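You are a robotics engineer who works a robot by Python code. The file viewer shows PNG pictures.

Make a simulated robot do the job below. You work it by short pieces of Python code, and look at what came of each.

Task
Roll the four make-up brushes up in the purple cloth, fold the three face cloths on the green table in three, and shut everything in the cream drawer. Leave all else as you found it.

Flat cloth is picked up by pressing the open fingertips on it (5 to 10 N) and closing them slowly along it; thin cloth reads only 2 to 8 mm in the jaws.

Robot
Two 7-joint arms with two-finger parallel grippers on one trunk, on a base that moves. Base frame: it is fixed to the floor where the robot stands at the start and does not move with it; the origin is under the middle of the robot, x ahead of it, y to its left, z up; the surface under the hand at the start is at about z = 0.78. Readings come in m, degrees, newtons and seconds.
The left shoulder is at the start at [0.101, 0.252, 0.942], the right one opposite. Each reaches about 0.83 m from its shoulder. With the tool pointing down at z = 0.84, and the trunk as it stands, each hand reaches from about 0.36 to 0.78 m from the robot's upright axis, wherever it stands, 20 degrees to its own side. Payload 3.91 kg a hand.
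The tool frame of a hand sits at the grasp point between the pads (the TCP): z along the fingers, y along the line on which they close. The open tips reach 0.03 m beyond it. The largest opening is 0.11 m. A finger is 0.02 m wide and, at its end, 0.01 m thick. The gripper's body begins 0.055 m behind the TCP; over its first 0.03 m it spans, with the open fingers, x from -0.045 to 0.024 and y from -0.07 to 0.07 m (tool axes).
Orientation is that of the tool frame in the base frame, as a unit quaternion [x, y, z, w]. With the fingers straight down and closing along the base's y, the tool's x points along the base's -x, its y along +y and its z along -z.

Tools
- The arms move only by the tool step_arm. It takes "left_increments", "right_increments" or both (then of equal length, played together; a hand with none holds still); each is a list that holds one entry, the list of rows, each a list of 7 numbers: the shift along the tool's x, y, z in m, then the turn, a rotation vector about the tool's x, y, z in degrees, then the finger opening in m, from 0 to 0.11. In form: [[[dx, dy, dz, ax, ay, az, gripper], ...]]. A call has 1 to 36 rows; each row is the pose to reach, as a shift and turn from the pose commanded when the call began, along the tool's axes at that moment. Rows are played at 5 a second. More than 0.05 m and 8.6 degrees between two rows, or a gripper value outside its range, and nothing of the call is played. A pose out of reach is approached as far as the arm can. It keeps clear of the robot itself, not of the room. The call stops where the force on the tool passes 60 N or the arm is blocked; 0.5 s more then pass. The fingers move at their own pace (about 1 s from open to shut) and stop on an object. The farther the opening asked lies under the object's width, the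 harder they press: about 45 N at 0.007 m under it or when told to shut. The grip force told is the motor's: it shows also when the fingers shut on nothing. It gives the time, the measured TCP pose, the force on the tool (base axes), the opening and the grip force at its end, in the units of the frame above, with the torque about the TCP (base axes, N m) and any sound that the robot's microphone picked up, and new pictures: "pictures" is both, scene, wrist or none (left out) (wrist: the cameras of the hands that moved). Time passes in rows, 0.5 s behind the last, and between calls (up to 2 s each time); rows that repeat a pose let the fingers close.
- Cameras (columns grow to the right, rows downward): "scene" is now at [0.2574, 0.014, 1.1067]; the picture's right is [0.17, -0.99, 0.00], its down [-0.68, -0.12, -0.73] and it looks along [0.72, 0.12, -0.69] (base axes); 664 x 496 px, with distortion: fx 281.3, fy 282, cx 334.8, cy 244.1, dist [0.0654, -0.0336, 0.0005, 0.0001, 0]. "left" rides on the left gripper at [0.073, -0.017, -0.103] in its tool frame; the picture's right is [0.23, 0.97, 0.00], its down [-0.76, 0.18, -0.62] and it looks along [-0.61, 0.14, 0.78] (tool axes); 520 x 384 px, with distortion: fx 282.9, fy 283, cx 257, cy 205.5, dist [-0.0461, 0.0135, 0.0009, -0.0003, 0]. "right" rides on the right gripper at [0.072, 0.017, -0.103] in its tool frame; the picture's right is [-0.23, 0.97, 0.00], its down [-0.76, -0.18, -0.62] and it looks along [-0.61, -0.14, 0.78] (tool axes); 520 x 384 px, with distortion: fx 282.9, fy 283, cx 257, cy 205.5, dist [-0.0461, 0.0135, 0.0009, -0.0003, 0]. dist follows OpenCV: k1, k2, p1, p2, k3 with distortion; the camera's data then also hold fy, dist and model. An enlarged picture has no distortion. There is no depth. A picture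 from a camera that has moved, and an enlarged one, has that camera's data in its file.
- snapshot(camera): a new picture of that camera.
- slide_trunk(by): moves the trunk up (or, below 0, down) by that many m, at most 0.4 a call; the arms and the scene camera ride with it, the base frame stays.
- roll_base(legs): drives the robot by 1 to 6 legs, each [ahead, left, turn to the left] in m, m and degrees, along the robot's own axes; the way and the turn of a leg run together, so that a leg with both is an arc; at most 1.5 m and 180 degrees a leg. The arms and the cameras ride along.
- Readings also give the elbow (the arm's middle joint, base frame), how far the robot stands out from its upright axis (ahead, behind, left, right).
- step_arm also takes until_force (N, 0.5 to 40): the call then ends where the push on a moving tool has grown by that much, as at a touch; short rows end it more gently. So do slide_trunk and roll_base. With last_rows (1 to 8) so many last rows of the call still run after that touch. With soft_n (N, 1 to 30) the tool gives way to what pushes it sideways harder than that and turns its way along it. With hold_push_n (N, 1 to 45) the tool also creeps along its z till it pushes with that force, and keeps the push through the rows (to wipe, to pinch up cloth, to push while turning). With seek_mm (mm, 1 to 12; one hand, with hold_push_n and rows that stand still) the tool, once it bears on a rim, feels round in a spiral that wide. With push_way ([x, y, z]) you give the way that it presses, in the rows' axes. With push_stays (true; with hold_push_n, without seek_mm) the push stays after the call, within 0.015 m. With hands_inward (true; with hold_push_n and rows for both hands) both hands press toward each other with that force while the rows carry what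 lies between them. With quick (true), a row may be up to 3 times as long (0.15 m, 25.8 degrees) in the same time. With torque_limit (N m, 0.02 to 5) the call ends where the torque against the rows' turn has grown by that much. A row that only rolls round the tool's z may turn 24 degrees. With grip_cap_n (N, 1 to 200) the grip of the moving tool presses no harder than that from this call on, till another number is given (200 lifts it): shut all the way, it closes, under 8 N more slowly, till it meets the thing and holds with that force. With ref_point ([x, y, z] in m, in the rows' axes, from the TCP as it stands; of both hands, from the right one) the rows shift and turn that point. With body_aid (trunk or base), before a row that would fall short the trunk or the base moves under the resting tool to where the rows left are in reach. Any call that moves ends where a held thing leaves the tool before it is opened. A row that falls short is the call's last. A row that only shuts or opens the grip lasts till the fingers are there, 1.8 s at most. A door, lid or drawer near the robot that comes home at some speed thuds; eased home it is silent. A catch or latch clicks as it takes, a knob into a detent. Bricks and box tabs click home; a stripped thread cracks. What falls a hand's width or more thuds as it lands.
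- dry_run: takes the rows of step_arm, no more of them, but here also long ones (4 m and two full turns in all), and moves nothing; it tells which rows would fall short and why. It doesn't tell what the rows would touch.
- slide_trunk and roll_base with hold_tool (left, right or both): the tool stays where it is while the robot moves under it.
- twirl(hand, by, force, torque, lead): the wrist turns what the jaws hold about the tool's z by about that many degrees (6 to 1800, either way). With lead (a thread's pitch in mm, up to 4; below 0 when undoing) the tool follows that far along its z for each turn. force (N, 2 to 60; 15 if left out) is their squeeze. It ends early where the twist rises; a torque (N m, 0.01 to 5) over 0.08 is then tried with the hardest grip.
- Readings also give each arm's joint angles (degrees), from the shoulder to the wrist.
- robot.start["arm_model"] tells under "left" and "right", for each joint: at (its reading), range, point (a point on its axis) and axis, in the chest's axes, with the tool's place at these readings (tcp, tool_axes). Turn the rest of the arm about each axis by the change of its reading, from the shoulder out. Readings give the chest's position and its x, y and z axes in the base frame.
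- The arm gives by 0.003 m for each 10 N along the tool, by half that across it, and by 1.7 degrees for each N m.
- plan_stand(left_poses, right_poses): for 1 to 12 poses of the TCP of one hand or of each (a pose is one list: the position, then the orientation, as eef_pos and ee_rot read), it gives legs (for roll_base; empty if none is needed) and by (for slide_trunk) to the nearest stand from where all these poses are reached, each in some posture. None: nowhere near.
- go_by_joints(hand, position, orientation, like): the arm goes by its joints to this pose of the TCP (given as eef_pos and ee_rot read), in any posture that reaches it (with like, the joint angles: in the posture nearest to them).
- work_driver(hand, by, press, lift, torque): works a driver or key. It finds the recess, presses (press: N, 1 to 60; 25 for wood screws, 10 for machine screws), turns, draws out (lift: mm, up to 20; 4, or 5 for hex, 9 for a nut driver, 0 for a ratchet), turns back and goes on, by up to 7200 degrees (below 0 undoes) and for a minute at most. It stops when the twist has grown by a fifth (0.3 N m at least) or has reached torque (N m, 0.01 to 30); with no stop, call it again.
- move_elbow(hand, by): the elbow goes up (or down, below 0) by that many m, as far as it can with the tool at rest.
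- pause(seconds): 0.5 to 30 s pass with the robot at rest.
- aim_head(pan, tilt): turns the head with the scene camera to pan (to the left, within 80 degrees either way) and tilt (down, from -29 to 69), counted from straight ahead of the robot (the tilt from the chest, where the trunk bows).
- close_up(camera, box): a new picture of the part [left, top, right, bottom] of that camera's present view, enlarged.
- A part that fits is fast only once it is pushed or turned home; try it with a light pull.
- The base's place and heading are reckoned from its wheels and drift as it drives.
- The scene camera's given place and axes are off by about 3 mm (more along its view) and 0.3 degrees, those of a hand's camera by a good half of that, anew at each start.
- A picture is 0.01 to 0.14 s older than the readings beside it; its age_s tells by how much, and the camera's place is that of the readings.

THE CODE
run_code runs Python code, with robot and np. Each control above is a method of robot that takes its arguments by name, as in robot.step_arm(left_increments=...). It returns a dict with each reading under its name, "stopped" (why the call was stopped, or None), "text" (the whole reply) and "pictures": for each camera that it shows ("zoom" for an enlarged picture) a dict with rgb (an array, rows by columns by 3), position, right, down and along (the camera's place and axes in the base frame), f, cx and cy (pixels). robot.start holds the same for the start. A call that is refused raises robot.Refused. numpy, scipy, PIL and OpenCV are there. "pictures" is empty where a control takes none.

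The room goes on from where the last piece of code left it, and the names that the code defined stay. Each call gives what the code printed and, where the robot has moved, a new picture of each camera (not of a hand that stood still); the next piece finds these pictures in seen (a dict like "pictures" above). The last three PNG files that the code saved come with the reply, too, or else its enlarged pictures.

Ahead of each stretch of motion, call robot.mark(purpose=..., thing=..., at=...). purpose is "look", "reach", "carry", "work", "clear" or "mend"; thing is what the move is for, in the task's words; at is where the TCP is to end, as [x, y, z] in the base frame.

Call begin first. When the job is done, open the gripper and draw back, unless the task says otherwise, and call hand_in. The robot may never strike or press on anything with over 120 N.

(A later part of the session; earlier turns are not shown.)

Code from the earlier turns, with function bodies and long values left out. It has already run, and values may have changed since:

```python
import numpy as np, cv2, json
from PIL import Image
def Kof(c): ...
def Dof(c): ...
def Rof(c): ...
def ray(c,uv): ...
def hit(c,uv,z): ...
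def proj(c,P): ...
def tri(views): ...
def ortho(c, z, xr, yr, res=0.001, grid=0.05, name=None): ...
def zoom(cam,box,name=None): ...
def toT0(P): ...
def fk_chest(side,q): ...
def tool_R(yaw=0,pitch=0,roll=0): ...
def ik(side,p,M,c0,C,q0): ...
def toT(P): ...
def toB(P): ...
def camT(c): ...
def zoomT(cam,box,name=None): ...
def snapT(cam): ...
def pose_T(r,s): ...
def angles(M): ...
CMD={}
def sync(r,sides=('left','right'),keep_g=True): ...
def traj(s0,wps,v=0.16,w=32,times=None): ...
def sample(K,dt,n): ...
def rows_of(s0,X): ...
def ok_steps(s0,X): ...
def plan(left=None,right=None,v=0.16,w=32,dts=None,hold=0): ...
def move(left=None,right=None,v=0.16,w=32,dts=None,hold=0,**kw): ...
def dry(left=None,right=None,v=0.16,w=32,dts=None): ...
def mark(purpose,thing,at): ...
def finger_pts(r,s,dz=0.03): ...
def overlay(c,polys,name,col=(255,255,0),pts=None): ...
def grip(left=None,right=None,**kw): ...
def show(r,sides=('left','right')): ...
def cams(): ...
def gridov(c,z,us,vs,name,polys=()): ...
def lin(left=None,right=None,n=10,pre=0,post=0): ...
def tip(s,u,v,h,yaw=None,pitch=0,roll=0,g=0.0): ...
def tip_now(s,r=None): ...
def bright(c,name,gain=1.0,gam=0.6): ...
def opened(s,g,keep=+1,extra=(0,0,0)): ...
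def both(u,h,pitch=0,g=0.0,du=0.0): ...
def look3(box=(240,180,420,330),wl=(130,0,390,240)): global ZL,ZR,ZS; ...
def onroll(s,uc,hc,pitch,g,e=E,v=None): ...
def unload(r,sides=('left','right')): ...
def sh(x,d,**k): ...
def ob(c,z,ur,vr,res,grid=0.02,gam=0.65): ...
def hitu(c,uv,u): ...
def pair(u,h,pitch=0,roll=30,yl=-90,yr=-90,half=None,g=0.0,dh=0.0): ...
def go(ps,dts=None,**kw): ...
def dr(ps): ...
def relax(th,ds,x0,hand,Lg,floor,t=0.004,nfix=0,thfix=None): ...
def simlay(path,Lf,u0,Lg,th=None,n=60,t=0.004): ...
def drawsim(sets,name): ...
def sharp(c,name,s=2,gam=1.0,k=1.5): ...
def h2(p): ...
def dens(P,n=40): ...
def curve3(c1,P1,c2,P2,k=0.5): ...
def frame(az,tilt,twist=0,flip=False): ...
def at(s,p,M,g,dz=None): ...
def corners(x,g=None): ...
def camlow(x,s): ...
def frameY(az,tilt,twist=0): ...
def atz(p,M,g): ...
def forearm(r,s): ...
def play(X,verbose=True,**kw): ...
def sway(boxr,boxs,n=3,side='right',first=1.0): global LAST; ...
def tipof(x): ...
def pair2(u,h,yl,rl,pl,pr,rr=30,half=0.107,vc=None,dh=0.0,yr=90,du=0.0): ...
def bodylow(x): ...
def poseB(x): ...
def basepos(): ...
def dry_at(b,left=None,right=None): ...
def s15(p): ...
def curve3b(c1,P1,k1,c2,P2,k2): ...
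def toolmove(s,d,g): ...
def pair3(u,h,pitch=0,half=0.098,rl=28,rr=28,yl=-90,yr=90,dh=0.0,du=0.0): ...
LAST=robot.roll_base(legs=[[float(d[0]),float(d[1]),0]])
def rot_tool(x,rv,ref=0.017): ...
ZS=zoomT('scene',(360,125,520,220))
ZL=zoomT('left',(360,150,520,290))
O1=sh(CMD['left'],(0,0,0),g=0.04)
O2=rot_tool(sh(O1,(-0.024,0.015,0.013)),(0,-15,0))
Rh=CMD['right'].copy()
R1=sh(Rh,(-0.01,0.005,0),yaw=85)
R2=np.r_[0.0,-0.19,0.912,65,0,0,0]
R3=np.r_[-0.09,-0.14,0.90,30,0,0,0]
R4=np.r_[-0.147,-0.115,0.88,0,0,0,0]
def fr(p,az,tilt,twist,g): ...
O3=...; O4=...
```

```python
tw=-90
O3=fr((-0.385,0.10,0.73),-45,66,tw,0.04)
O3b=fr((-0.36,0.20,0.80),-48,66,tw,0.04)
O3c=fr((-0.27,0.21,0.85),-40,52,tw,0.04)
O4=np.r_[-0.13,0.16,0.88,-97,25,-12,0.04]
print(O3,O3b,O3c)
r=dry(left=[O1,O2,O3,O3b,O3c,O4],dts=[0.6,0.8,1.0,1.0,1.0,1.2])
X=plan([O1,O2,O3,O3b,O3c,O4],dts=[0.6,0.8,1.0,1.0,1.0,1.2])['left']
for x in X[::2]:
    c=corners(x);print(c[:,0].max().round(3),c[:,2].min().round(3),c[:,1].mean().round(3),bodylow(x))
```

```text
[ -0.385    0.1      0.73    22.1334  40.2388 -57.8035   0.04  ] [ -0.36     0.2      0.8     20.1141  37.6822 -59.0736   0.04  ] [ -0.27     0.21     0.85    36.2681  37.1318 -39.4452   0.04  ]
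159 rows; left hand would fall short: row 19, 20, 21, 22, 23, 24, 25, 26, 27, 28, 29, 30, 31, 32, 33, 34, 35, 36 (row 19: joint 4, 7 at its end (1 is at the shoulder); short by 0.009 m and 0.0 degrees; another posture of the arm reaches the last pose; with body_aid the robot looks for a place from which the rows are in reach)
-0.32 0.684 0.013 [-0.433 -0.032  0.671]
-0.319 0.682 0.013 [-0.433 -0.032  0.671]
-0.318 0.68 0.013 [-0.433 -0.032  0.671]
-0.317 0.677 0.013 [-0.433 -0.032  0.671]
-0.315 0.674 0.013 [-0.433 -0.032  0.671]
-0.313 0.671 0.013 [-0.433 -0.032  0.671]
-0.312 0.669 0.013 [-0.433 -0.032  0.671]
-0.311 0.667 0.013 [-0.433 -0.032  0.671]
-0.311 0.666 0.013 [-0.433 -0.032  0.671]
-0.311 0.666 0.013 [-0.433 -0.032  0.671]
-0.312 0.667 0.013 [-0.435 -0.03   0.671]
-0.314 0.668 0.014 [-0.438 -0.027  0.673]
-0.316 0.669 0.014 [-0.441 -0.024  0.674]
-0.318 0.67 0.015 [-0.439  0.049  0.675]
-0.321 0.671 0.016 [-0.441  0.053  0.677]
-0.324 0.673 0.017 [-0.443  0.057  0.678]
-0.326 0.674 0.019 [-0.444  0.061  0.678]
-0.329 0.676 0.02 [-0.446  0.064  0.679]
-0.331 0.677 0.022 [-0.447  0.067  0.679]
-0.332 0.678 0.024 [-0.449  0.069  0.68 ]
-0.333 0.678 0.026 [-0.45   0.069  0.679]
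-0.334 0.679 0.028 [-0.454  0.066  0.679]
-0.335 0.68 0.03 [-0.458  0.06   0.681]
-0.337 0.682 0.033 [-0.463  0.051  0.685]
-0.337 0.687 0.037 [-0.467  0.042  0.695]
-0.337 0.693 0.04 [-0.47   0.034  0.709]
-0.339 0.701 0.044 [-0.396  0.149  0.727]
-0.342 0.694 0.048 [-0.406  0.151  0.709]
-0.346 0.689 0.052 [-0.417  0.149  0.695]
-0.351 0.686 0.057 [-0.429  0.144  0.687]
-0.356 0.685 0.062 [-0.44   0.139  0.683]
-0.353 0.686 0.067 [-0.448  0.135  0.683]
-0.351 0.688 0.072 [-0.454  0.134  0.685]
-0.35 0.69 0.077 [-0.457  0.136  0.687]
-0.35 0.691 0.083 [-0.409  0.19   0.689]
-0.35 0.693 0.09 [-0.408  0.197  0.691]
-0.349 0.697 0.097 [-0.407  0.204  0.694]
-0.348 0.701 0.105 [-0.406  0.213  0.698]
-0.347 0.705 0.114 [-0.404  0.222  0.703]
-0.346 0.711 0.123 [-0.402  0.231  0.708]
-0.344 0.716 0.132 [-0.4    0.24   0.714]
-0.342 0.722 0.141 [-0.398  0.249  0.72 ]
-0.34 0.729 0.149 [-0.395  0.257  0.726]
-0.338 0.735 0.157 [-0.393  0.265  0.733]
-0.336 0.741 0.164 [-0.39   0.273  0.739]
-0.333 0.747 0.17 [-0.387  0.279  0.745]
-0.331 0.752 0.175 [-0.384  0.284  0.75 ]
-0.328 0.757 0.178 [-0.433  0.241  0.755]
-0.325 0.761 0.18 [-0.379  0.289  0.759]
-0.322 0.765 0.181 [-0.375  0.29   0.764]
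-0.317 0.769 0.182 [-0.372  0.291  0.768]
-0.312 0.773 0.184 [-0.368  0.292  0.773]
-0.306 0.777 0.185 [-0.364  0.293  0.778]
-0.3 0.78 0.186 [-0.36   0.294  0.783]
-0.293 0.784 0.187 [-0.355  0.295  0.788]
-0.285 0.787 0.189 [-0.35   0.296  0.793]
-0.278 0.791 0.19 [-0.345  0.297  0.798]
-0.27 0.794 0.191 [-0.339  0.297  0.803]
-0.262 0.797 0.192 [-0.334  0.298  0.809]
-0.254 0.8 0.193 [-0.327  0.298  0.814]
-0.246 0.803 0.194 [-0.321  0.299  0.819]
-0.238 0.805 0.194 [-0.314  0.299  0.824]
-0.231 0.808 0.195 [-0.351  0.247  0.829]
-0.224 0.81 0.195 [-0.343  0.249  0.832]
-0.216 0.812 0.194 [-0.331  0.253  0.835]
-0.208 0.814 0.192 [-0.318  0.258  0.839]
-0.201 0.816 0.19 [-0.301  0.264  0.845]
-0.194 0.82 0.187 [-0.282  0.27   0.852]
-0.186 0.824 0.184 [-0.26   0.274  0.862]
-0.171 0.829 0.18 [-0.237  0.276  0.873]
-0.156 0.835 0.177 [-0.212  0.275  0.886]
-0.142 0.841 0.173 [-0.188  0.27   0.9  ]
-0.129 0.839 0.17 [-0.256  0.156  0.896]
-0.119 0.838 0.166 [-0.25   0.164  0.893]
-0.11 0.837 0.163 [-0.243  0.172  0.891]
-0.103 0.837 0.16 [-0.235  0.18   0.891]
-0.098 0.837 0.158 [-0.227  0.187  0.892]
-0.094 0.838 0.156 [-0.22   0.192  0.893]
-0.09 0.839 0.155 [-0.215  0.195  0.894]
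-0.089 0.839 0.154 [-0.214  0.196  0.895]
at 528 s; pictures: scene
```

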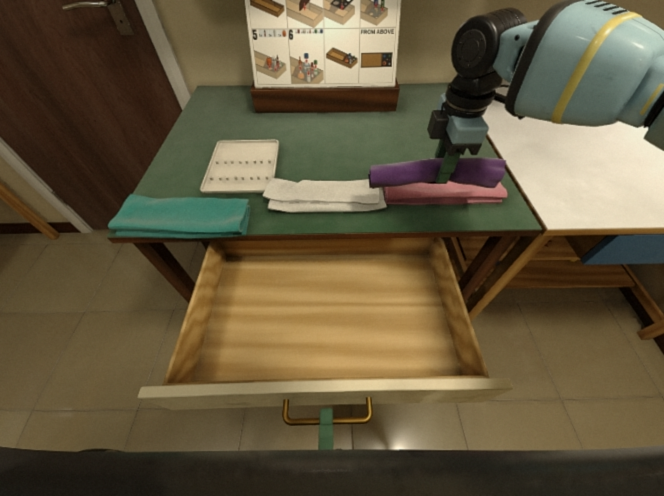

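```python
tw=90
O1=sh(CMD['left'],(0,0,0),g=0.03)
O2=rot_tool(sh(O1,(-0.027,0.015,0.012)),(0,-15,0))
O3=fr((-0.385,0.10,0.73),-45,66,tw,0.035)
O3b=fr((-0.365,0.20,0.80),-48,66,tw,0.04)
O3c=fr((-0.27,0.21,0.85),-40,52,tw,0.04)
O4=np.r_[-0.13,0.16,0.88,-97,25,-12,0.04]
print(O3,O3b,O3c)
Lw=[O1,O2,O3,O3b,O3c,O4];dts=[0.5,0.7,0.9,0.9,0.9,1.2]
R0=sh(Rh,(0,0,0));Rw=[R0,sh(Rh,(-0.008,0.003,0),yaw=85),np.r_[0.015,-0.205,0.913,72,0,0,0],np.r_[-0.03,-0.175,0.908,52,0,0,0],np.r_[-0.09,-0.14,0.895,28,0,0,0],np.r_[-0.147,-0.115,0.875,0,0,0,0]]
r=dry(left=Lw,right=Rw,dts=dts)
X=plan(Lw,Rw,dts=dts)['left']
print([(float(corners(x)[:,0].max().round(3)),float(corners(x)[:,2].min().round(3))) for x in X[::2]])
```

```text
[  -0.385     0.1       0.73   -157.8666   40.2388  -57.8035    0.035 ] [  -0.365     0.2       0.8    -159.8859   37.6822  -59.0736    0.04  ] [  -0.27      0.21      0.85   -143.7319   37.1318  -39.4452    0.04  ]
30 rows; left hand would fall short: row 8, 9, 15, 16, 17, 18, 19, 20, 21, 22, 23, 24, 25, 26, 27, 28, 29, 30 (row 8: the arm would meet the robot's body; short by 0.012 m and 6.0 degrees; another posture of the arm reaches the last pose; with body_aid the robot looks for a place from which the rows are in reach)
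[(-0.318, 0.68), (-0.313, 0.67), (-0.324, 0.674), (-0.338, 0.681), (-0.343, 0.685), (-0.348, 0.689), (-0.35, 0.696), (-0.345, 0.721), (-0.335, 0.752), (-0.315, 0.775), (-0.274, 0.794), (-0.23, 0.808), (-0.181, 0.819), (-0.128, 0.83), (-0.094, 0.838)]
at 528 s; pictures: scene
```

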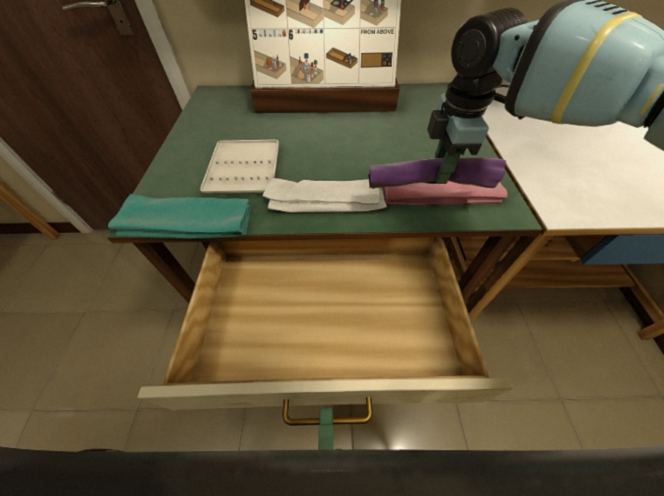

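```python
O2=sh(O1,(-0.027,0.012,0.008))
opts={
'A':[O1,O2,fr((-0.378,0.14,0.73),-10,64,tw,0.035),fr((-0.36,0.24,0.81),-15,66,tw,0.04),fr((-0.25,0.22,0.85),-20,50,tw,0.04),O4],
'B':[O1,O2,fr((-0.375,0.06,0.77),-5,78,tw,0.035),fr((-0.345,0.09,0.825),-8,85,tw,0.04),fr((-0.24,0.13,0.84),-15,62,tw,0.04),O4],
'C':[O1,O2,fr((-0.378,0.14,0.74),-20,70,tw,0.035),fr((-0.35,0.22,0.82),-25,76,tw,0.04),fr((-0.24,0.2,0.85),-25,55,tw,0.04),O4],
}
for k,w in opts.items():
    print(k);r=dry(left=w,dts=dts)
```

```text
A
26 rows; left hand would fall short: row 6, 7, 8, 9, 10, 11, 12, 13, 14, 15, 16, 17, 18, 19, 20, 21, 22, 23, 24, 25, 26 (row 6: the arm would meet the robot's body; short by 0.006 m and 0.0 degrees; another posture of the arm reaches the last pose; with body_aid the robot looks for a place from which the rows are in reach)
B
26 rows; left hand would fall short: row 6, 7, 8, 9, 10, 11, 12, 13, 14, 15, 16, 17, 18, 19, 20, 21, 22, 23, 24, 25, 26 (row 6: the arm would meet the robot's body; short by 0.006 m and 0.0 degrees; another posture of the arm reaches the last pose; with body_aid the robot looks for a place from which the rows are in reach)
C
26 rows; left hand would fall short: row 6, 7, 8, 9, 10, 11, 12, 13, 14, 15, 16, 17, 18, 19, 20, 21, 22, 23, 24, 25, 26 (row 6: the arm would meet the robot's body; short by 0.006 m and 0.0 degrees; another posture of the arm reaches the last pose; with body_aid the robot looks for a place from which the rows are in reach)
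at 528 s; pictures: scene
```

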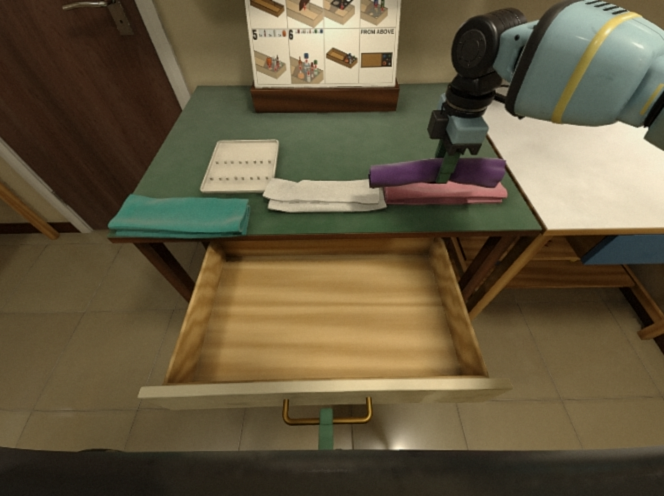

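```python
S1=rot_tool(sh(O1,(-0.004,0.012,0.001)),(0,-22,0))
S2=rot_tool(sh(O1,(-0.028,0.05,0.008)),(0,-35,0))
opts={
'D':[O1,S1,S2,fr((-0.365,0.2,0.745),-42,64,tw,0.035),fr((-0.33,0.29,0.81),-40,60,tw,0.04),fr((-0.23,0.25,0.86),-35,45,tw,0.04),O4],
'E':[O1,S1,S2,fr((-0.36,0.15,0.76),-50,72,tw,0.035),fr((-0.32,0.17,0.825),-45,76,tw,0.04),fr((-0.23,0.18,0.85),-35,55,tw,0.04),O4],
}
for k,w in opts.items():
    print(k);r=dry(left=w,dts=[0.4,0.7,0.6,0.9,0.9,0.9,1.0])
    X=plan(w,dts=[0.4,0.7,0.6,0.9,0.9,0.9,1.0])['left']
    print([(float(corners(x)[:,0].max().round(3)),float(corners(x)[:,1].max().round(3)),float(corners(x)[:,2].min().round(3))) for x in X[::2]])
```

```text
D
30 rows; left hand would fall short: row 17, 18, 19, 20, 21, 22, 23, 24, 25, 26, 27, 28, 29, 30 (row 17: joint 4 at its end (1 is at the shoulder); short by 0.01 m and 0.0 degrees; another posture of the arm reaches the last pose; with body_aid the robot looks for a place from which the rows are in reach)
[(-0.317, 0.023, 0.678), (-0.313, 0.023, 0.67), (-0.313, 0.025, 0.67), (-0.319, 0.035, 0.671), (-0.337, 0.057, 0.676), (-0.338, 0.1, 0.683), (-0.334, 0.16, 0.696), (-0.327, 0.21, 0.712), (-0.315, 0.258, 0.737), (-0.297, 0.289, 0.764), (-0.267, 0.287, 0.786), (-0.221, 0.272, 0.807), (-0.178, 0.251, 0.82), (-0.13, 0.211, 0.83), (-0.095, 0.172, 0.838)]
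E
35 rows; left hand would fall short: row 20, 21, 22, 23, 24, 25, 26, 27, 28, 29, 30, 31, 32, 33, 34, 35 (row 20: joint 4 at its end (1 is at the shoulder); short by 0.014 m and 1.0 degrees; another posture of the arm reaches the last pose; with body_aid the robot looks for a place from which the rows are in reach)
[(-0.318, 0.023, 0.679), (-0.313, 0.023, 0.67), (-0.313, 0.024, 0.67), (-0.314, 0.029, 0.67), (-0.326, 0.043, 0.672), (-0.338, 0.063, 0.677), (-0.337, 0.092, 0.688), (-0.334, 0.123, 0.706), (-0.328, 0.142, 0.726), (-0.317, 0.151, 0.749), (-0.302, 0.157, 0.774), (-0.284, 0.162, 0.79), (-0.255, 0.17, 0.798), (-0.217, 0.18, 0.803), (-0.182, 0.184, 0.81), (-0.14, 0.179, 0.821), (-0.104, 0.17, 0.833), (-0.089, 0.165, 0.839)]
at 528 s; pictures: scene
```

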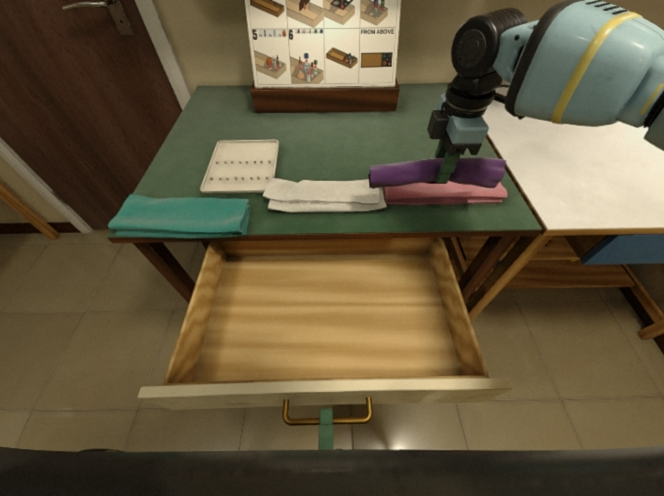

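```python
print(forearm(LAST,'left'))
S2=rot_tool(sh(O1,(-0.032,0.042,0.008)),(0,-35,0))
r=dry(left=[O1,S1,S2],dts=[0.4,0.8,0.7])
if 'every row' in r['text']:
    mark('clear','cream drawer',S2)
    r=move(left=[O1,S1,S2],right=Rw[:3],dts=[0.5,0.9,0.8]);print(forearm(r,'left'))
```

```text
(array([-0.419,  0.304,  0.772]), array([-0.52 ,  0.013,  0.795]), np.float64(0.419))
10 rows; every row is in reach
left p [-0.3816  0.0648  0.7146] ang [-136.8   46.1  -55.6] F [ 0.4  0.2 -0.2] gap 0.0298 gf 0.0 q [  54   44 -115  134  -62  -70   14]
right p [ 0.015  -0.2046  0.9134] ang [71.9 -0.2 -0.1] F [ 0.   0.2 -0.7] gap 0.0277 gf 16.2 q [ 129   27 -102   72  100  -85  -30]
  t 530.9 stopped:  ['stops so far: 1']
(array([-0.424,  0.462,  0.845]), array([-0.518,  0.174,  0.789]), np.float64(0.429))
at 531 s; pictures: scene, right, left
```

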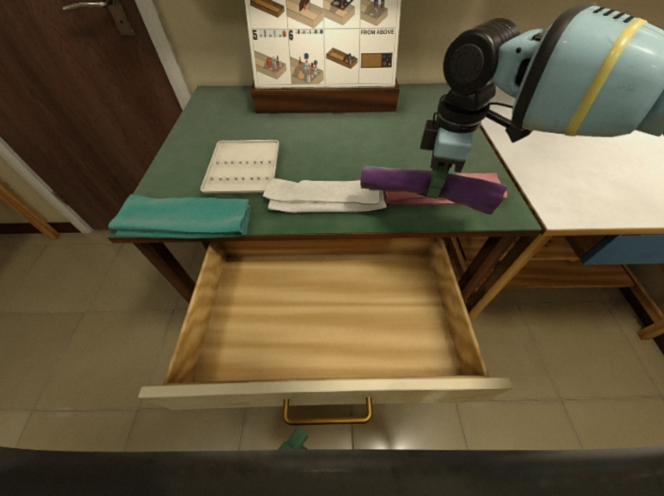

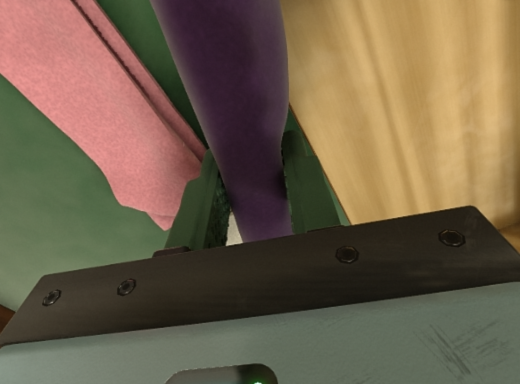

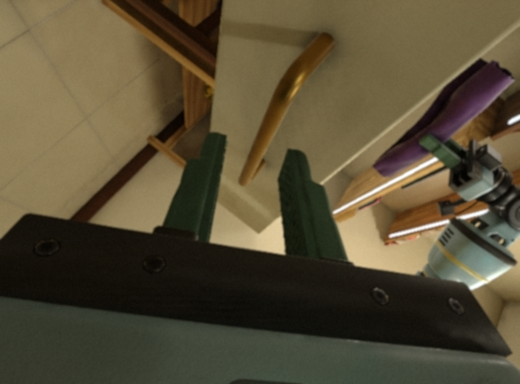

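```python
Lw=[fr((-0.372,0.04,0.775),-52,82,90,0.035),fr((-0.32,0.01,0.838),-58,88,90,0.04),fr((-0.20,0.07,0.855),-45,64,90,0.04),np.r_[-0.11,0.15,0.88,-97,25,-12,0.04]]
print(np.array(Lw).round(2))
Rw2=[np.r_[-0.02,-0.19,0.91,58,0,0,0],np.r_[-0.065,-0.17,0.90,40,0,0,0],np.r_[-0.115,-0.14,0.885,16,0,0,0],np.r_[-0.147,-0.12,0.875,0,0,0,0]]
dts=[0.8,0.8,1.1,1.4]
r=dry(left=Lw,right=Rw2,dts=dts)
X=plan(Lw,Rw2,dts=dts)['left']
print([(float(corners(x)[:,0].max().round(3)),float(corners(x)[:,2].min().round(3)),bodylow(x)[[0,2]].tolist()) for x in X[::2]])
```

```text
[[  -0.37    0.04    0.78 -173.79   37.57  -79.89    0.04]
 [  -0.32    0.01    0.84 -178.75   31.98  -87.64    0.04]
 [  -0.2     0.07    0.86 -156.33   39.46  -55.4     0.04]
 [  -0.11    0.15    0.88  -97.     25.    -12.      0.04]]
26 rows; every row is in reach
[(-0.342, 0.681, [-0.438, 0.669]), (-0.343, 0.709, [-0.416, 0.688]), (-0.344, 0.743, [-0.393, 0.713]), (-0.332, 0.771, [-0.43, 0.737]), (-0.31, 0.798, [-0.404, 0.762]), (-0.283, 0.81, [-0.319, 0.774]), (-0.244, 0.812, [-0.291, 0.786]), (-0.202, 0.813, [-0.263, 0.8]), (-0.166, 0.815, [-0.29, 0.815]), (-0.136, 0.819, [-0.225, 0.833]), (-0.106, 0.825, [-0.213, 0.855]), (-0.083, 0.832, [-0.202, 0.878]), (-0.071, 0.838, [-0.195, 0.892])]
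at 532 s; pictures: scene
```

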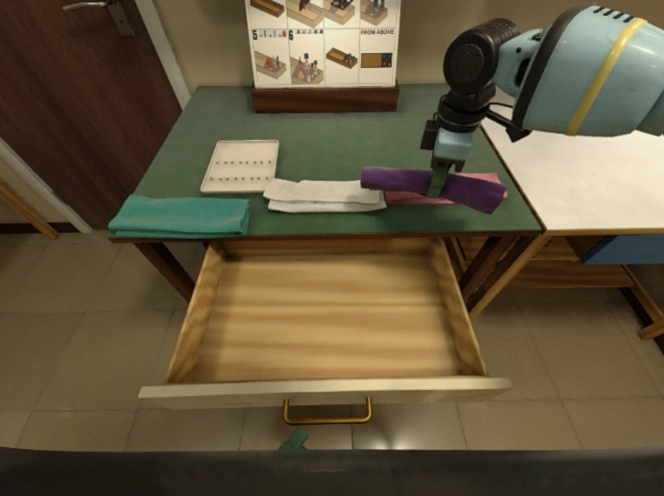

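```python
Lw[1][2]+=0.008;Lw[2][2]+=0.012;Lw[2][0]+=0.005
r=dry(left=Lw,right=Rw2,dts=dts)
if 'every row' in r['text']:
    mark('carry','roll of make-up brushes',Rw2[-1])
    r=move(left=Lw,right=Rw2,dts=dts,hold=1)
    ZL=zoomT('left',(100,0,420,240));bright(ZL,'a.png');ZS=zoomT('scene',(300,180,560,400));bright(ZS,'b.png')
```

```text
26 rows; left hand would fall short: row 14, 15, 16, 17, 18 (row 14: joint 4 at its end (1 is at the shoulder); short by 0.021 m and 5.0 degrees; another posture of the arm reaches the last pose; with body_aid the robot looks for a place from which the rows are in reach)
at 532 s; pictures: scene
```

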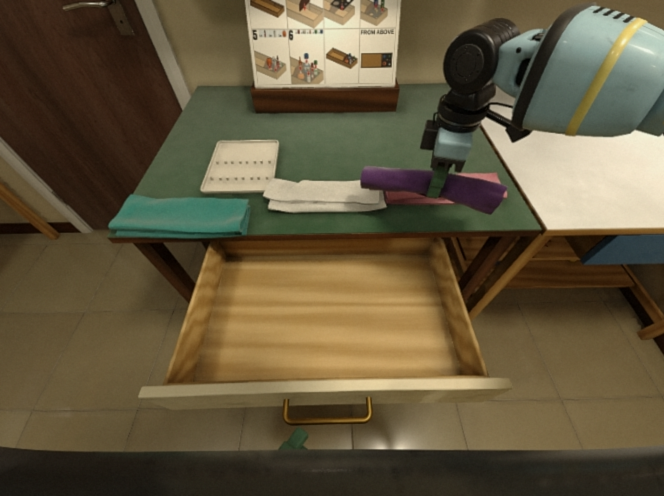

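```python
Lw[2]=fr((-0.185,0.055,0.865),-47,68,90,0.04)
r=dry(left=Lw,right=Rw2,dts=dts)
if 'every row' in r['text']:
    mark('carry','roll of make-up brushes',Rw2[-1])
    r=move(left=Lw,right=Rw2,dts=dts,hold=1)
    ZL=zoomT('left',(100,0,420,240));bright(ZL,'a.png');ZS=zoomT('scene',(300,180,560,400));bright(ZS,'b.png')
```

```text
28 rows; every row is in reach
left p [-0.3231  0.0105  0.8458] ang [-178.3   32.2  -87.1] F [0.6 0.3 0.1] gap 0.0398 gf 0.0 q [  77   45 -114  142  -63  -50    3]
right p [-0.0641 -0.1701  0.9007] ang [40.3  0.3 -0.1] F [-0.1  0.   0.2] gap 0.0077 gf 0.0 q [ 132   33 -104   95   98  -81   18]
  t 534.6 stopped: stopped in row 11 (right hand): the held thing left the tool; the commanded pose is now the measured one ['heard: thud', 'stops so far: 1']
Traceback (most recent call last):
  File "code203", line 6, in <module>
    r=move(left=Lw,right=Rw2,dts=dts,hold=1)
  File "code10", line 84, in move
    return play(plan(left,right,v,w,dts,hold),**kw)
  File "code129", line 11, in play
    if r['stopped'] and 'until_force' not in kw and 'hold_push_n' not in kw: raise RuntimeError('stopped: '+r['stopped'])
                                                                             ^^^^^^^^^^^^^^^^^^^^^^^^^^^^^^^^^^^^^^^^^^^^
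RuntimeError: stopped: stopped in row 11 (right hand): the held thing left the tool; the commanded pose is now the measured one
at 535 s; pictures: scene, right, left
```

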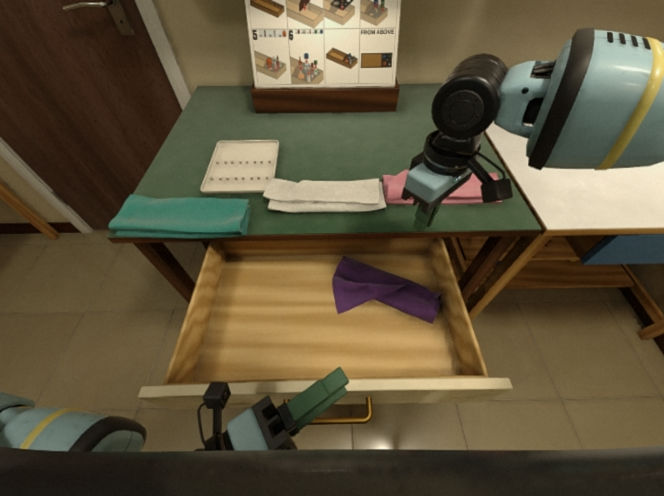

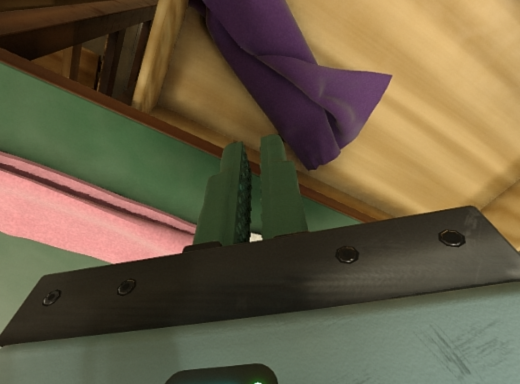

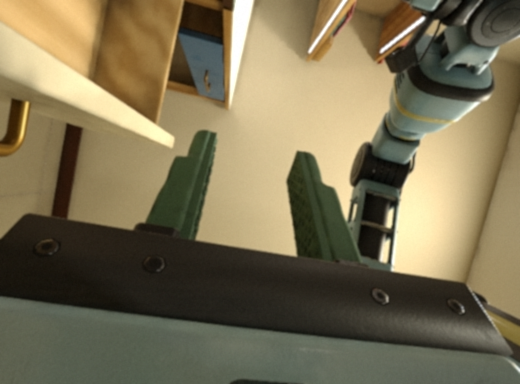

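```python
ZS=zoomT('scene',(315,240,465,352));sharp(ZS,'a.png',k=1.0)
ZR=zoomT('right',(170,0,420,190));sharp(ZR,'b.png',k=1.0)
def gam(name,g=0.6):
    im=np.array(Image.open(name)).astype(float)/255;Image.fromarray((np.clip(im**g*1.1,0,1)*255).astype(np.uint8)).save(name)
gam('a.png');gam('b.png')
Image.fromarray(np.hstack([ob(ZS,0.675,(-0.22,0.06),(-0.3,0.04),0.0005),ob(ZR,0.675,(-0.22,0.06),(-0.3,0.04),0.0005)])).save('c.png')
```

```text
at 535 s; pictures: a.png, b.png, c.png
```

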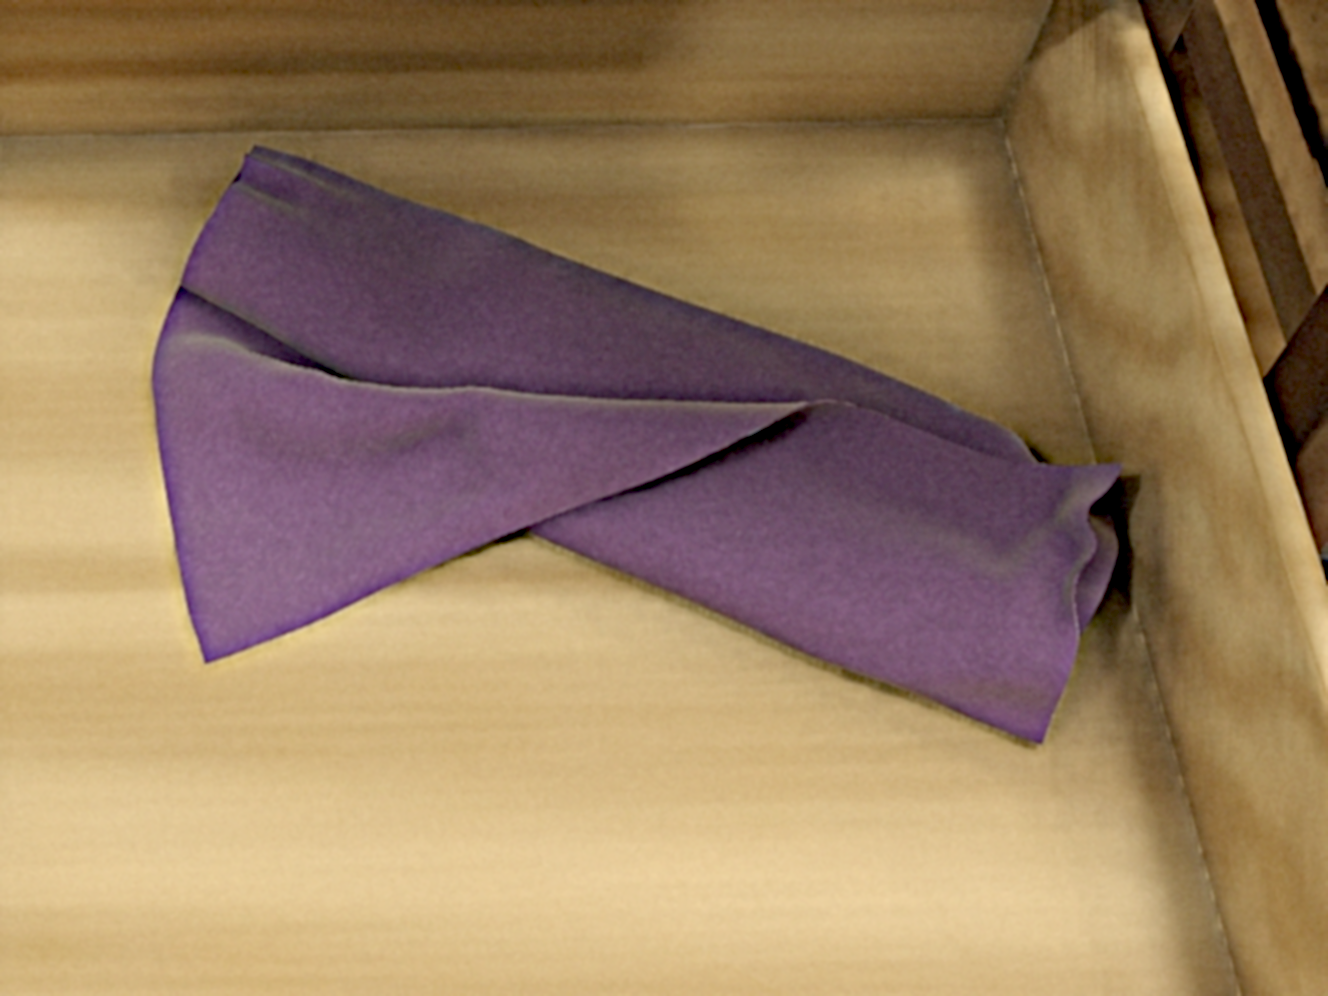

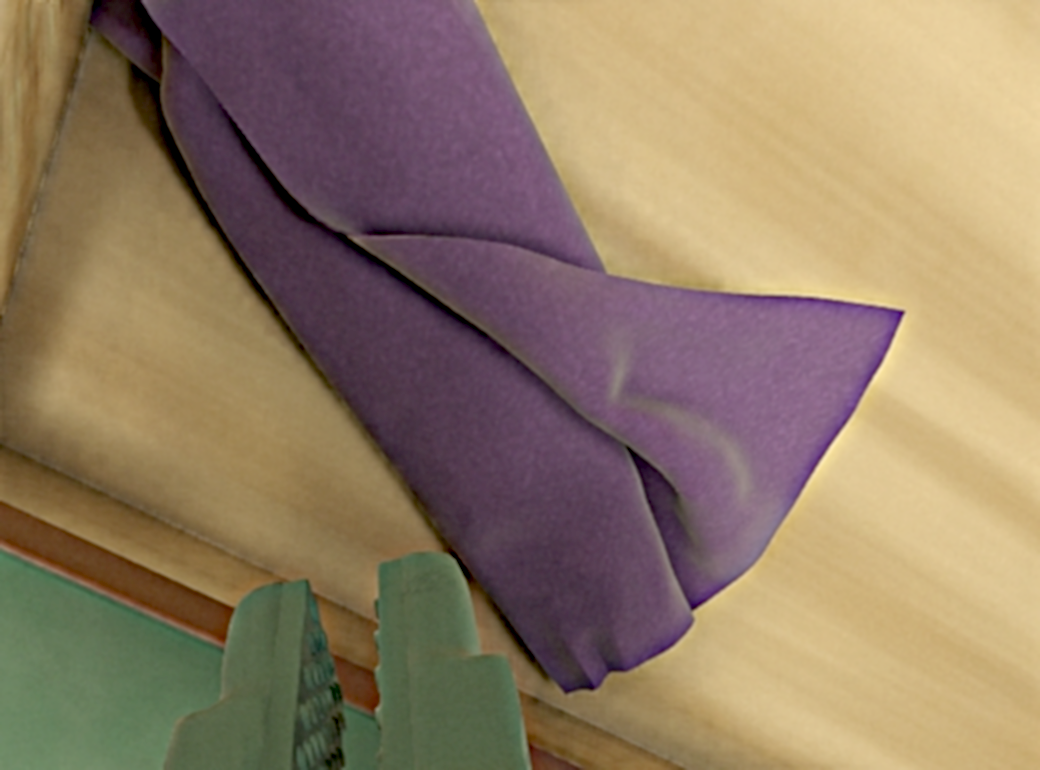

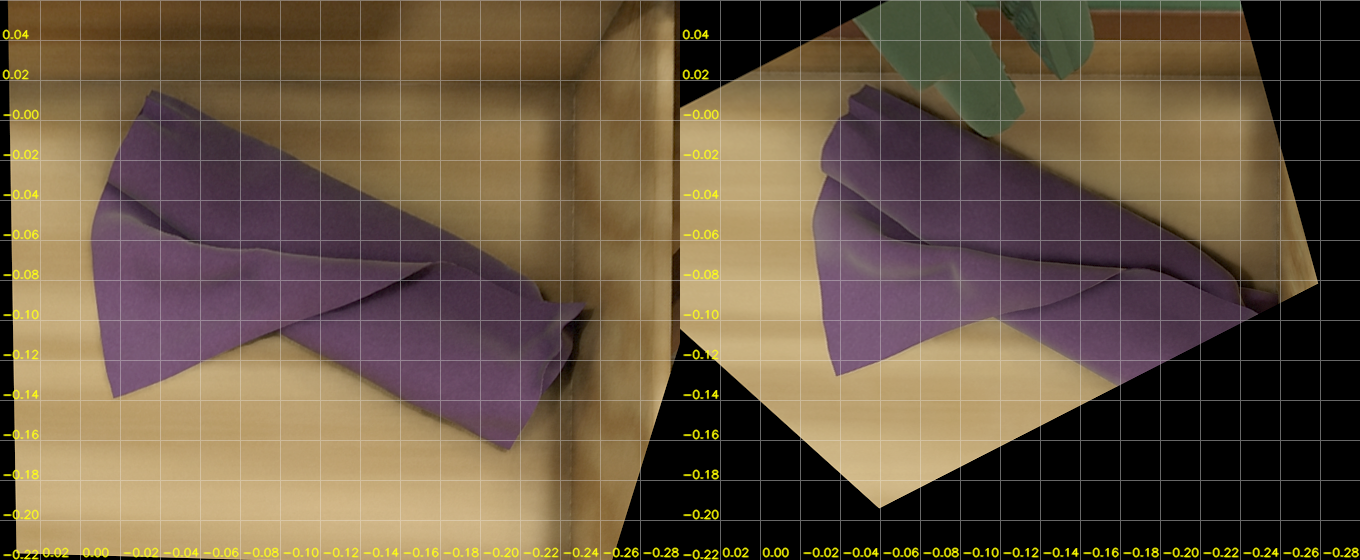

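```python
sync(LAST);CMD['right'][6]=0.03;CMD['left'][6]=0.04
print(CMD)
print('corner',tri([(ZS,h2((206,661))),(ZR,h2((903,312)))]),'apex',tri([(ZS,h2((812,403))),(ZR,h2((355,236)))]),'far left',tri([(ZS,h2((253,148))),(ZR,h2((567,692)))]),'near left',tri([(ZS,h2((183,288))),(ZR,h2((693,612)))]))
if CMD['left'][3]>0: CMD['left'][3]-=360
Lw=[fr((-0.185,0.055,0.865),-47,68,90,0.035),np.r_[-0.135,0.02,0.83,-130,20,-30,0.03],np.r_[-0.125,-0.02,0.76,-120,3,-12,0.028]]
Rw=[np.r_[-0.07,-0.185,0.895,48,0,4,0.03],np.r_[-0.085,-0.205,0.87,58,0,10,0.028],np.r_[-0.095,-0.215,0.85,65,0,14,0.026]]
dts=[1.2,1.2,1.0]
r=dry(left=Lw,right=Rw,dts=dts)
if 'every row' in r['text']:
    mark('mend','roll of make-up brushes',Lw[-1])
    r=move(left=Lw,right=Rw,dts=dts,hold=1)
    ZL=zoomT('left',(180,0,520,250));sharp(ZL,'a.png',k=1.0);gam('a.png')
    ZR=zoomT('right',(100,0,420,240));sharp(ZR,'b.png',k=1.0);gam('b.png')
```

```text
{'left': array([  -0.3231,    0.0105,    0.8458, -178.2982,   32.1764,  -87.1379,    0.04  ]), 'right': array([-0.0641, -0.1701,  0.9007, 40.3191,  0.2508, -0.0526,  0.03  ])}
corner (array([-0.1254, -0.0192,  0.6416]), array([0.0022, 0.0022])) apex (array([-0.0732, -0.1789,  0.6744]), array([0.0026, 0.0026])) far left (array([ 0.0319, -0.0378,  0.6466]), array([0.0019, 0.0019])) near left (array([-0.0163, -0.0161,  0.6467]), array([0.0023, 0.0023]))
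17 rows; every row is in reach
left p [-0.1253 -0.0206  0.7601] ang [-120.2    3.   -12. ] F [-0.2  0.2  0.3] gap 0.0278 gf 0.0 q [ 123   12 -118   96   87  -51  -34]
right p [-0.095  -0.215   0.8498] ang [64.7 -0.2 14.1] F [ 0.1  0.4 -0.1] gap 0.0267 gf 0.1 q [ 122   48 -101  103   98  -69  -14]
  t 538.5 stopped:  ['stops so far: 1']
at 539 s; pictures: scene, right, left, a.png, b.png
```

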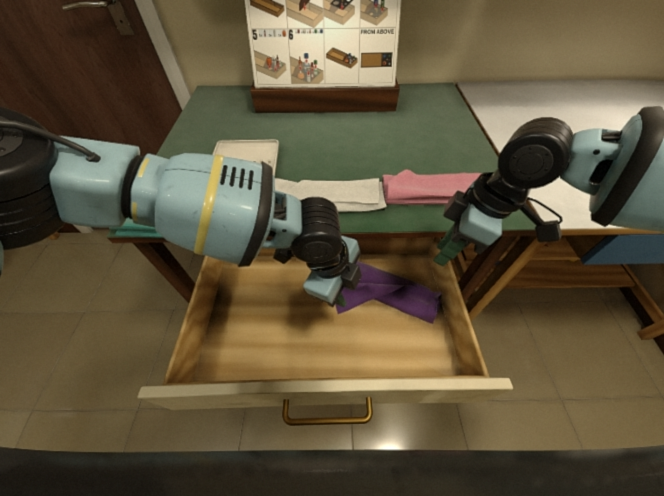

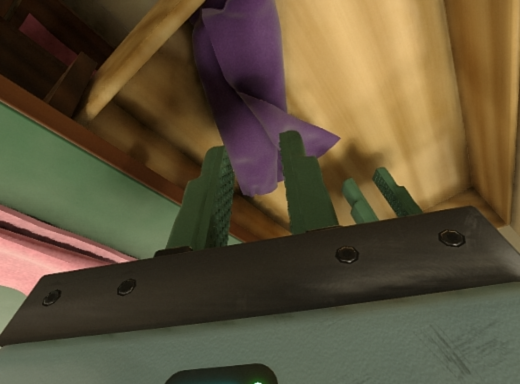

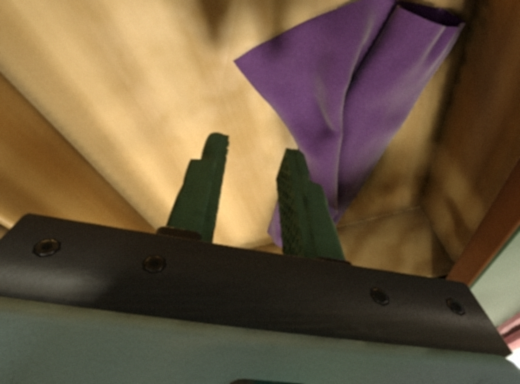

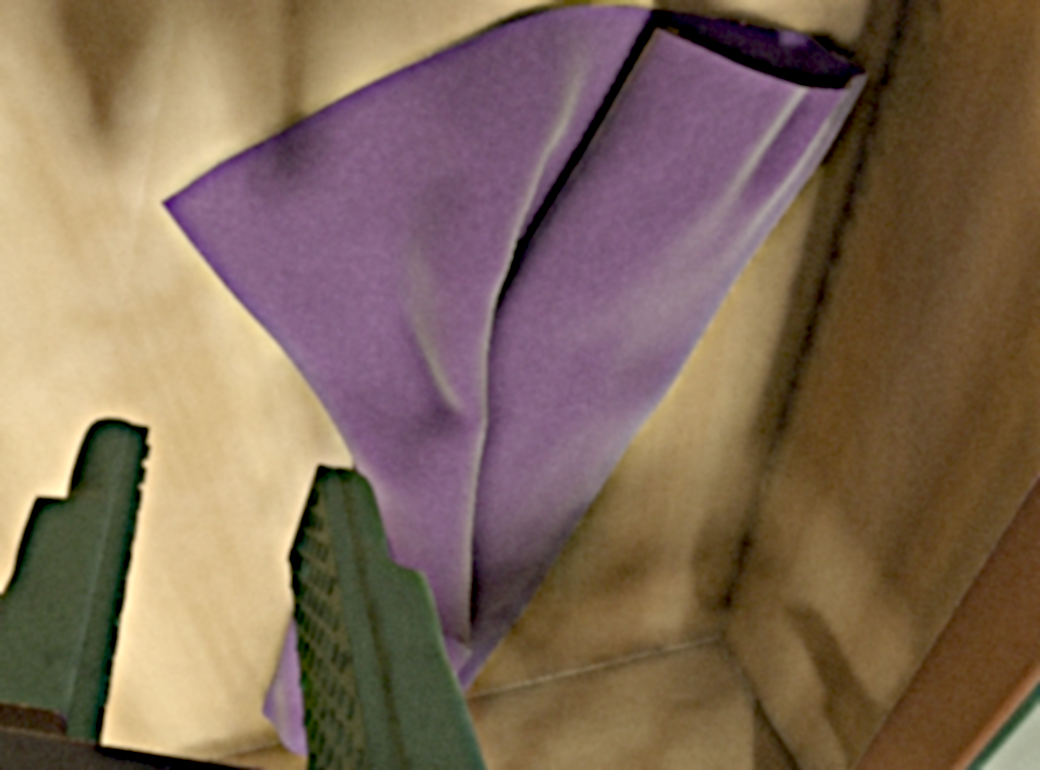

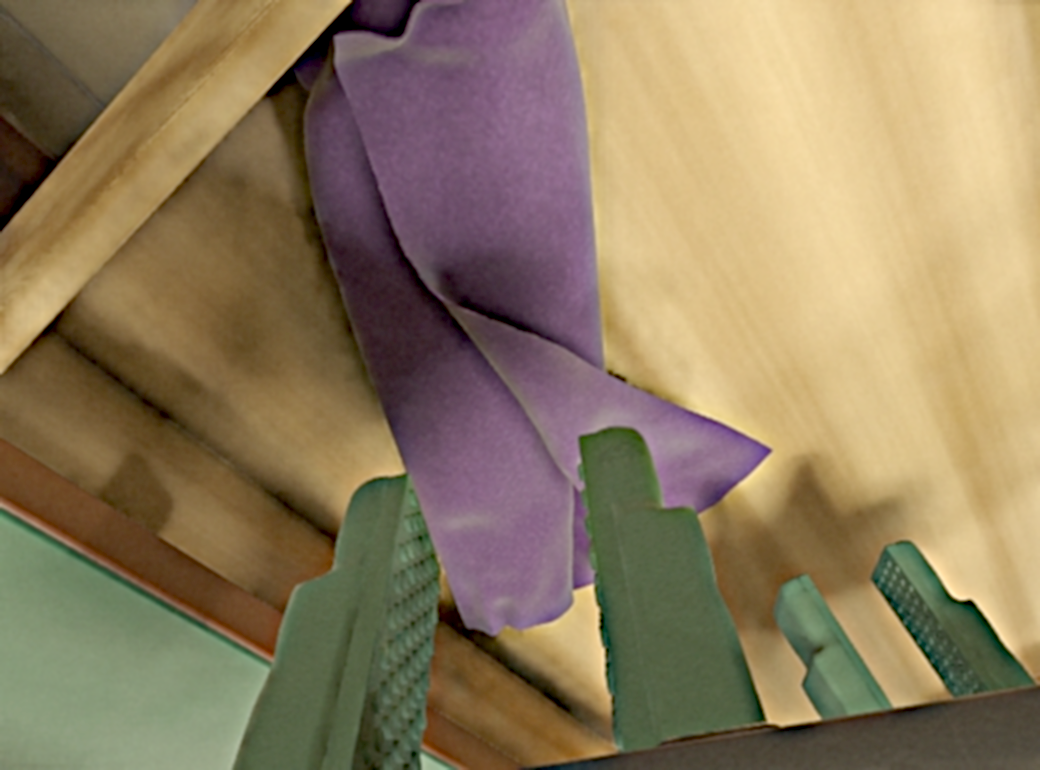

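```python
print('corner',tri([(ZL,h2((165,203))),(ZR,h2((772,450)))]),tri([(ZL,h2((165,203))),(ZS,h2((206,661)))]))
print('apex',tri([(ZL,h2((467,648))),(ZR,h2((450,305)))]))
print('far left',tri([(ZL,h2((864,74))),(ZR,h2((470,630)))]))
print('near left',tri([(ZL,h2((657,30))),(ZR,h2((572,595)))]))
print('tail right corner',tri([(ZS,h2((1120,465))),(ZR,h2((336,35)))]))
print('drawer corner',tri([(ZL,h2((722,637))),(ZS,h2((1003,118)))]),tri([(ZL,h2((722,637))),(ZR,h2((52,330)))]))
for z in (0.65,0.66): print(z,'far side',hit(ZL,[h2(p) for p in [(864,74),(740,280),(600,490),(470,690)]],z).round(3)[:,:2].tolist(),'near loop',hit(ZS,[h2(p) for p in [(530,532),(800,650),(1043,742)]],z).round(3)[:,:2].tolist())
```

```text
corner (array([-0.1268, -0.0136,  0.6355]), array([0.001, 0.001])) (array([-0.1239, -0.0155,  0.6379]), array([0.0031, 0.0031]))
apex (array([-0.0738, -0.1749,  0.6704]), array([0.0008, 0.0008]))
far left (array([ 0.0316, -0.0329,  0.6474]), array([0.001, 0.001]))
near left (array([-0.0147, -0.0109,  0.6428]), array([0.0018, 0.0018]))
tail right corner (array([-0.0993, -0.2489,  0.6853]), array([0.0024, 0.0024]))
drawer corner (array([ 0.0451, -0.2642,  0.6359]), array([0.0012, 0.0012])) (array([ 0.0345, -0.245 ,  0.6469]), array([0.0009, 0.0009]))
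0.65 far side [[0.031, -0.032], [0.012, -0.075], [-0.021, -0.137], [-0.07, -0.233]] near loop [[-0.094, -0.104], [-0.128, -0.168], [-0.154, -0.224]]
0.66 far side [[0.024, -0.027], [0.006, -0.067], [-0.025, -0.127], [-0.072, -0.218]] near loop [[-0.099, -0.102], [-0.133, -0.166], [-0.158, -0.221]]
at 539 s; pictures: none, as the robot has not moved
```

```python
def tipz(u,v,z,yaw,pitch=0,roll=0,g=0.0):
    M=tool_R(yaw,pitch,roll);return np.r_[np.array([u,v,z])-M[:,2]*0.03,yaw,pitch,roll,g]
L1=tipz(-0.1135,-0.023,0.652,-125,g=0.028);L2=tipz(-0.1135,-0.023,0.628,-125,g=0.028)
Rp=np.r_[-0.10,-0.26,0.88,75,0,14,0.03]
mark('mend','roll of make-up brushes',L2)
r=move(left=[L1],right=[Rp],dts=[1.3])
ZL=zoomT('left',(140,20,380,200));overlay(ZL,[corners(tipz(-0.1135,-0.023,0.637,-125,g=0.028))[i] for i in ([0,1,3,2],[4,5,7,6])],'a.png')
r=play(lin(left=L2,n=8),until_force=3.0);print(tipof(CMD['left']))
ZL=zoomT('left',(140,20,380,200));bright(ZL,'b.png')
```

```text
left p [-0.1137 -0.0233  0.6814] ang [-124.8   -0.3    0. ] F [-0.1  0.1  0.1] gap 0.0278 gf 0.1 q [ 115    1 -122   77   91  -58  -46]
right p [-0.0997 -0.2594  0.8802] ang [75.1 -0.3 14.1] F [-0.   0.4 -0.1] gap 0.0296 gf 0.2 q [ 126   55 -100  104  101  -73  -29]
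  t 540.3 stopped:  ['stops so far: 1']
left p [-0.1129 -0.0233  0.6753] ang [-124.8   -0.1   -0. ] F [-0.2  0.2  0.1] gap 0.0278 gf 0.0 q [ 115    1 -123   76   92  -57  -46]
  t 541.6 stopped: stopped in row 4 (left hand): the force on the tool changed by as much as was asked; the commanded pose now li ['stops so far: 1']
[-0.1129 -0.0233  0.6453]
at 542 s; pictures: scene, right, left, a.png, b.png
```

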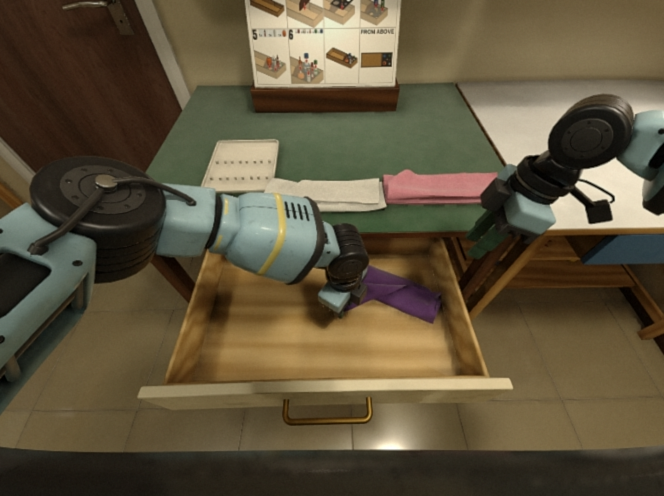

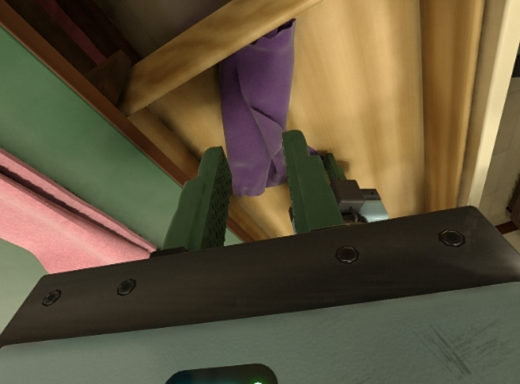

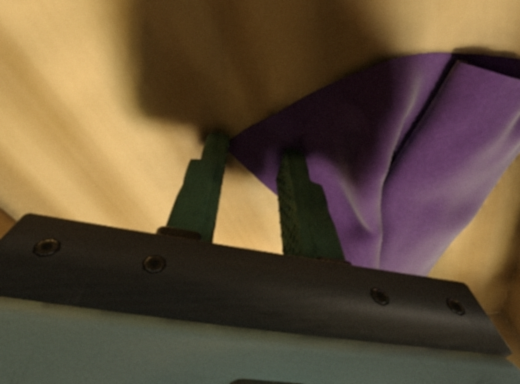

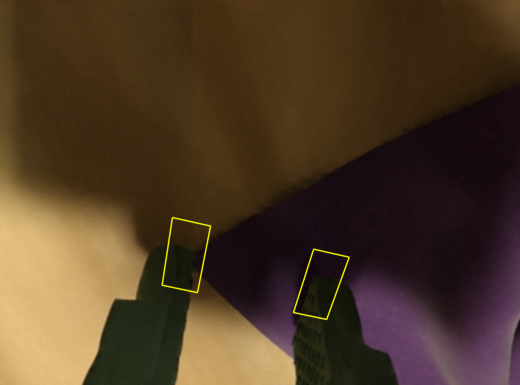

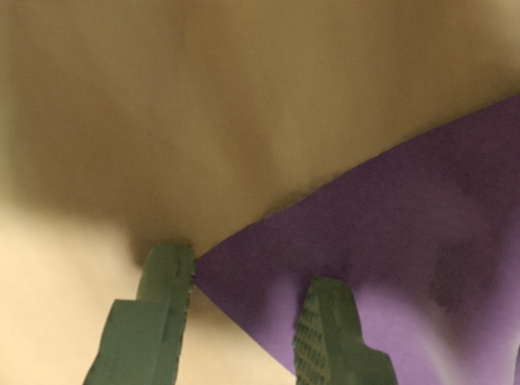

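```python
ZF0=0.6445
a=sh(CMD['left'],(0.002,-0.0015,0.002));b=sh(CMD['left'],(0.0045,-0.003,0.0003))
r=play({'left':np.array([a,b])})
r=play(lin(left=sh(CMD['left'],(0,0,0),g=0.0),n=7,pre=3,post=2),hold_push_n=6,grip_cap_n=30);unload(r,('left',))
x=tipof(CMD['left']);print(x)
L1=tipz(x[0]+0.008,x[1],ZF0+0.025,-120,5);L2=tipz(-0.075,-0.022,ZF0+0.055,-110,18)
r=move(left=[L1,L2],dts=[0.6,0.7])
ZL=zoomT('left',(140,0,520,280));bright(ZL,'a.png');ZR=zoomT('right',(160,0,400,220));bright(ZR,'b.png')
```

```text
left p [-0.1089 -0.0258  0.6753] ang [-124.8   -0.1   -0. ] F [-0.3  0.1  0.8] gap 0.0278 gf 0.1 q [ 114    0 -122   75   92  -57  -48]
  t 542.5 stopped:  ['stops so far: 1']
left p [-0.1083 -0.0265  0.675 ] ang [-125.1   -0.1    0.2] F [-1.1 -0.2  6.7] gap 0.0016 gf 27.3 q [ 114    0 -122   74   92  -57  -48]
  t 545.2 stopped:  ['stops so far: 1']
[-0.108  -0.0264  0.642 ]
left p [-0.0855 -0.0214  0.7283] ang [-109.8   17.9   -0.1] F [-0.1  0.  -0.4] gap 0.0016 gf 27.4 q [ 124    1 -126   89   73  -55  -10]
  t 547.1 stopped:  ['stops so far: 1']
at 547 s; pictures: scene, left, a.png, b.png
```

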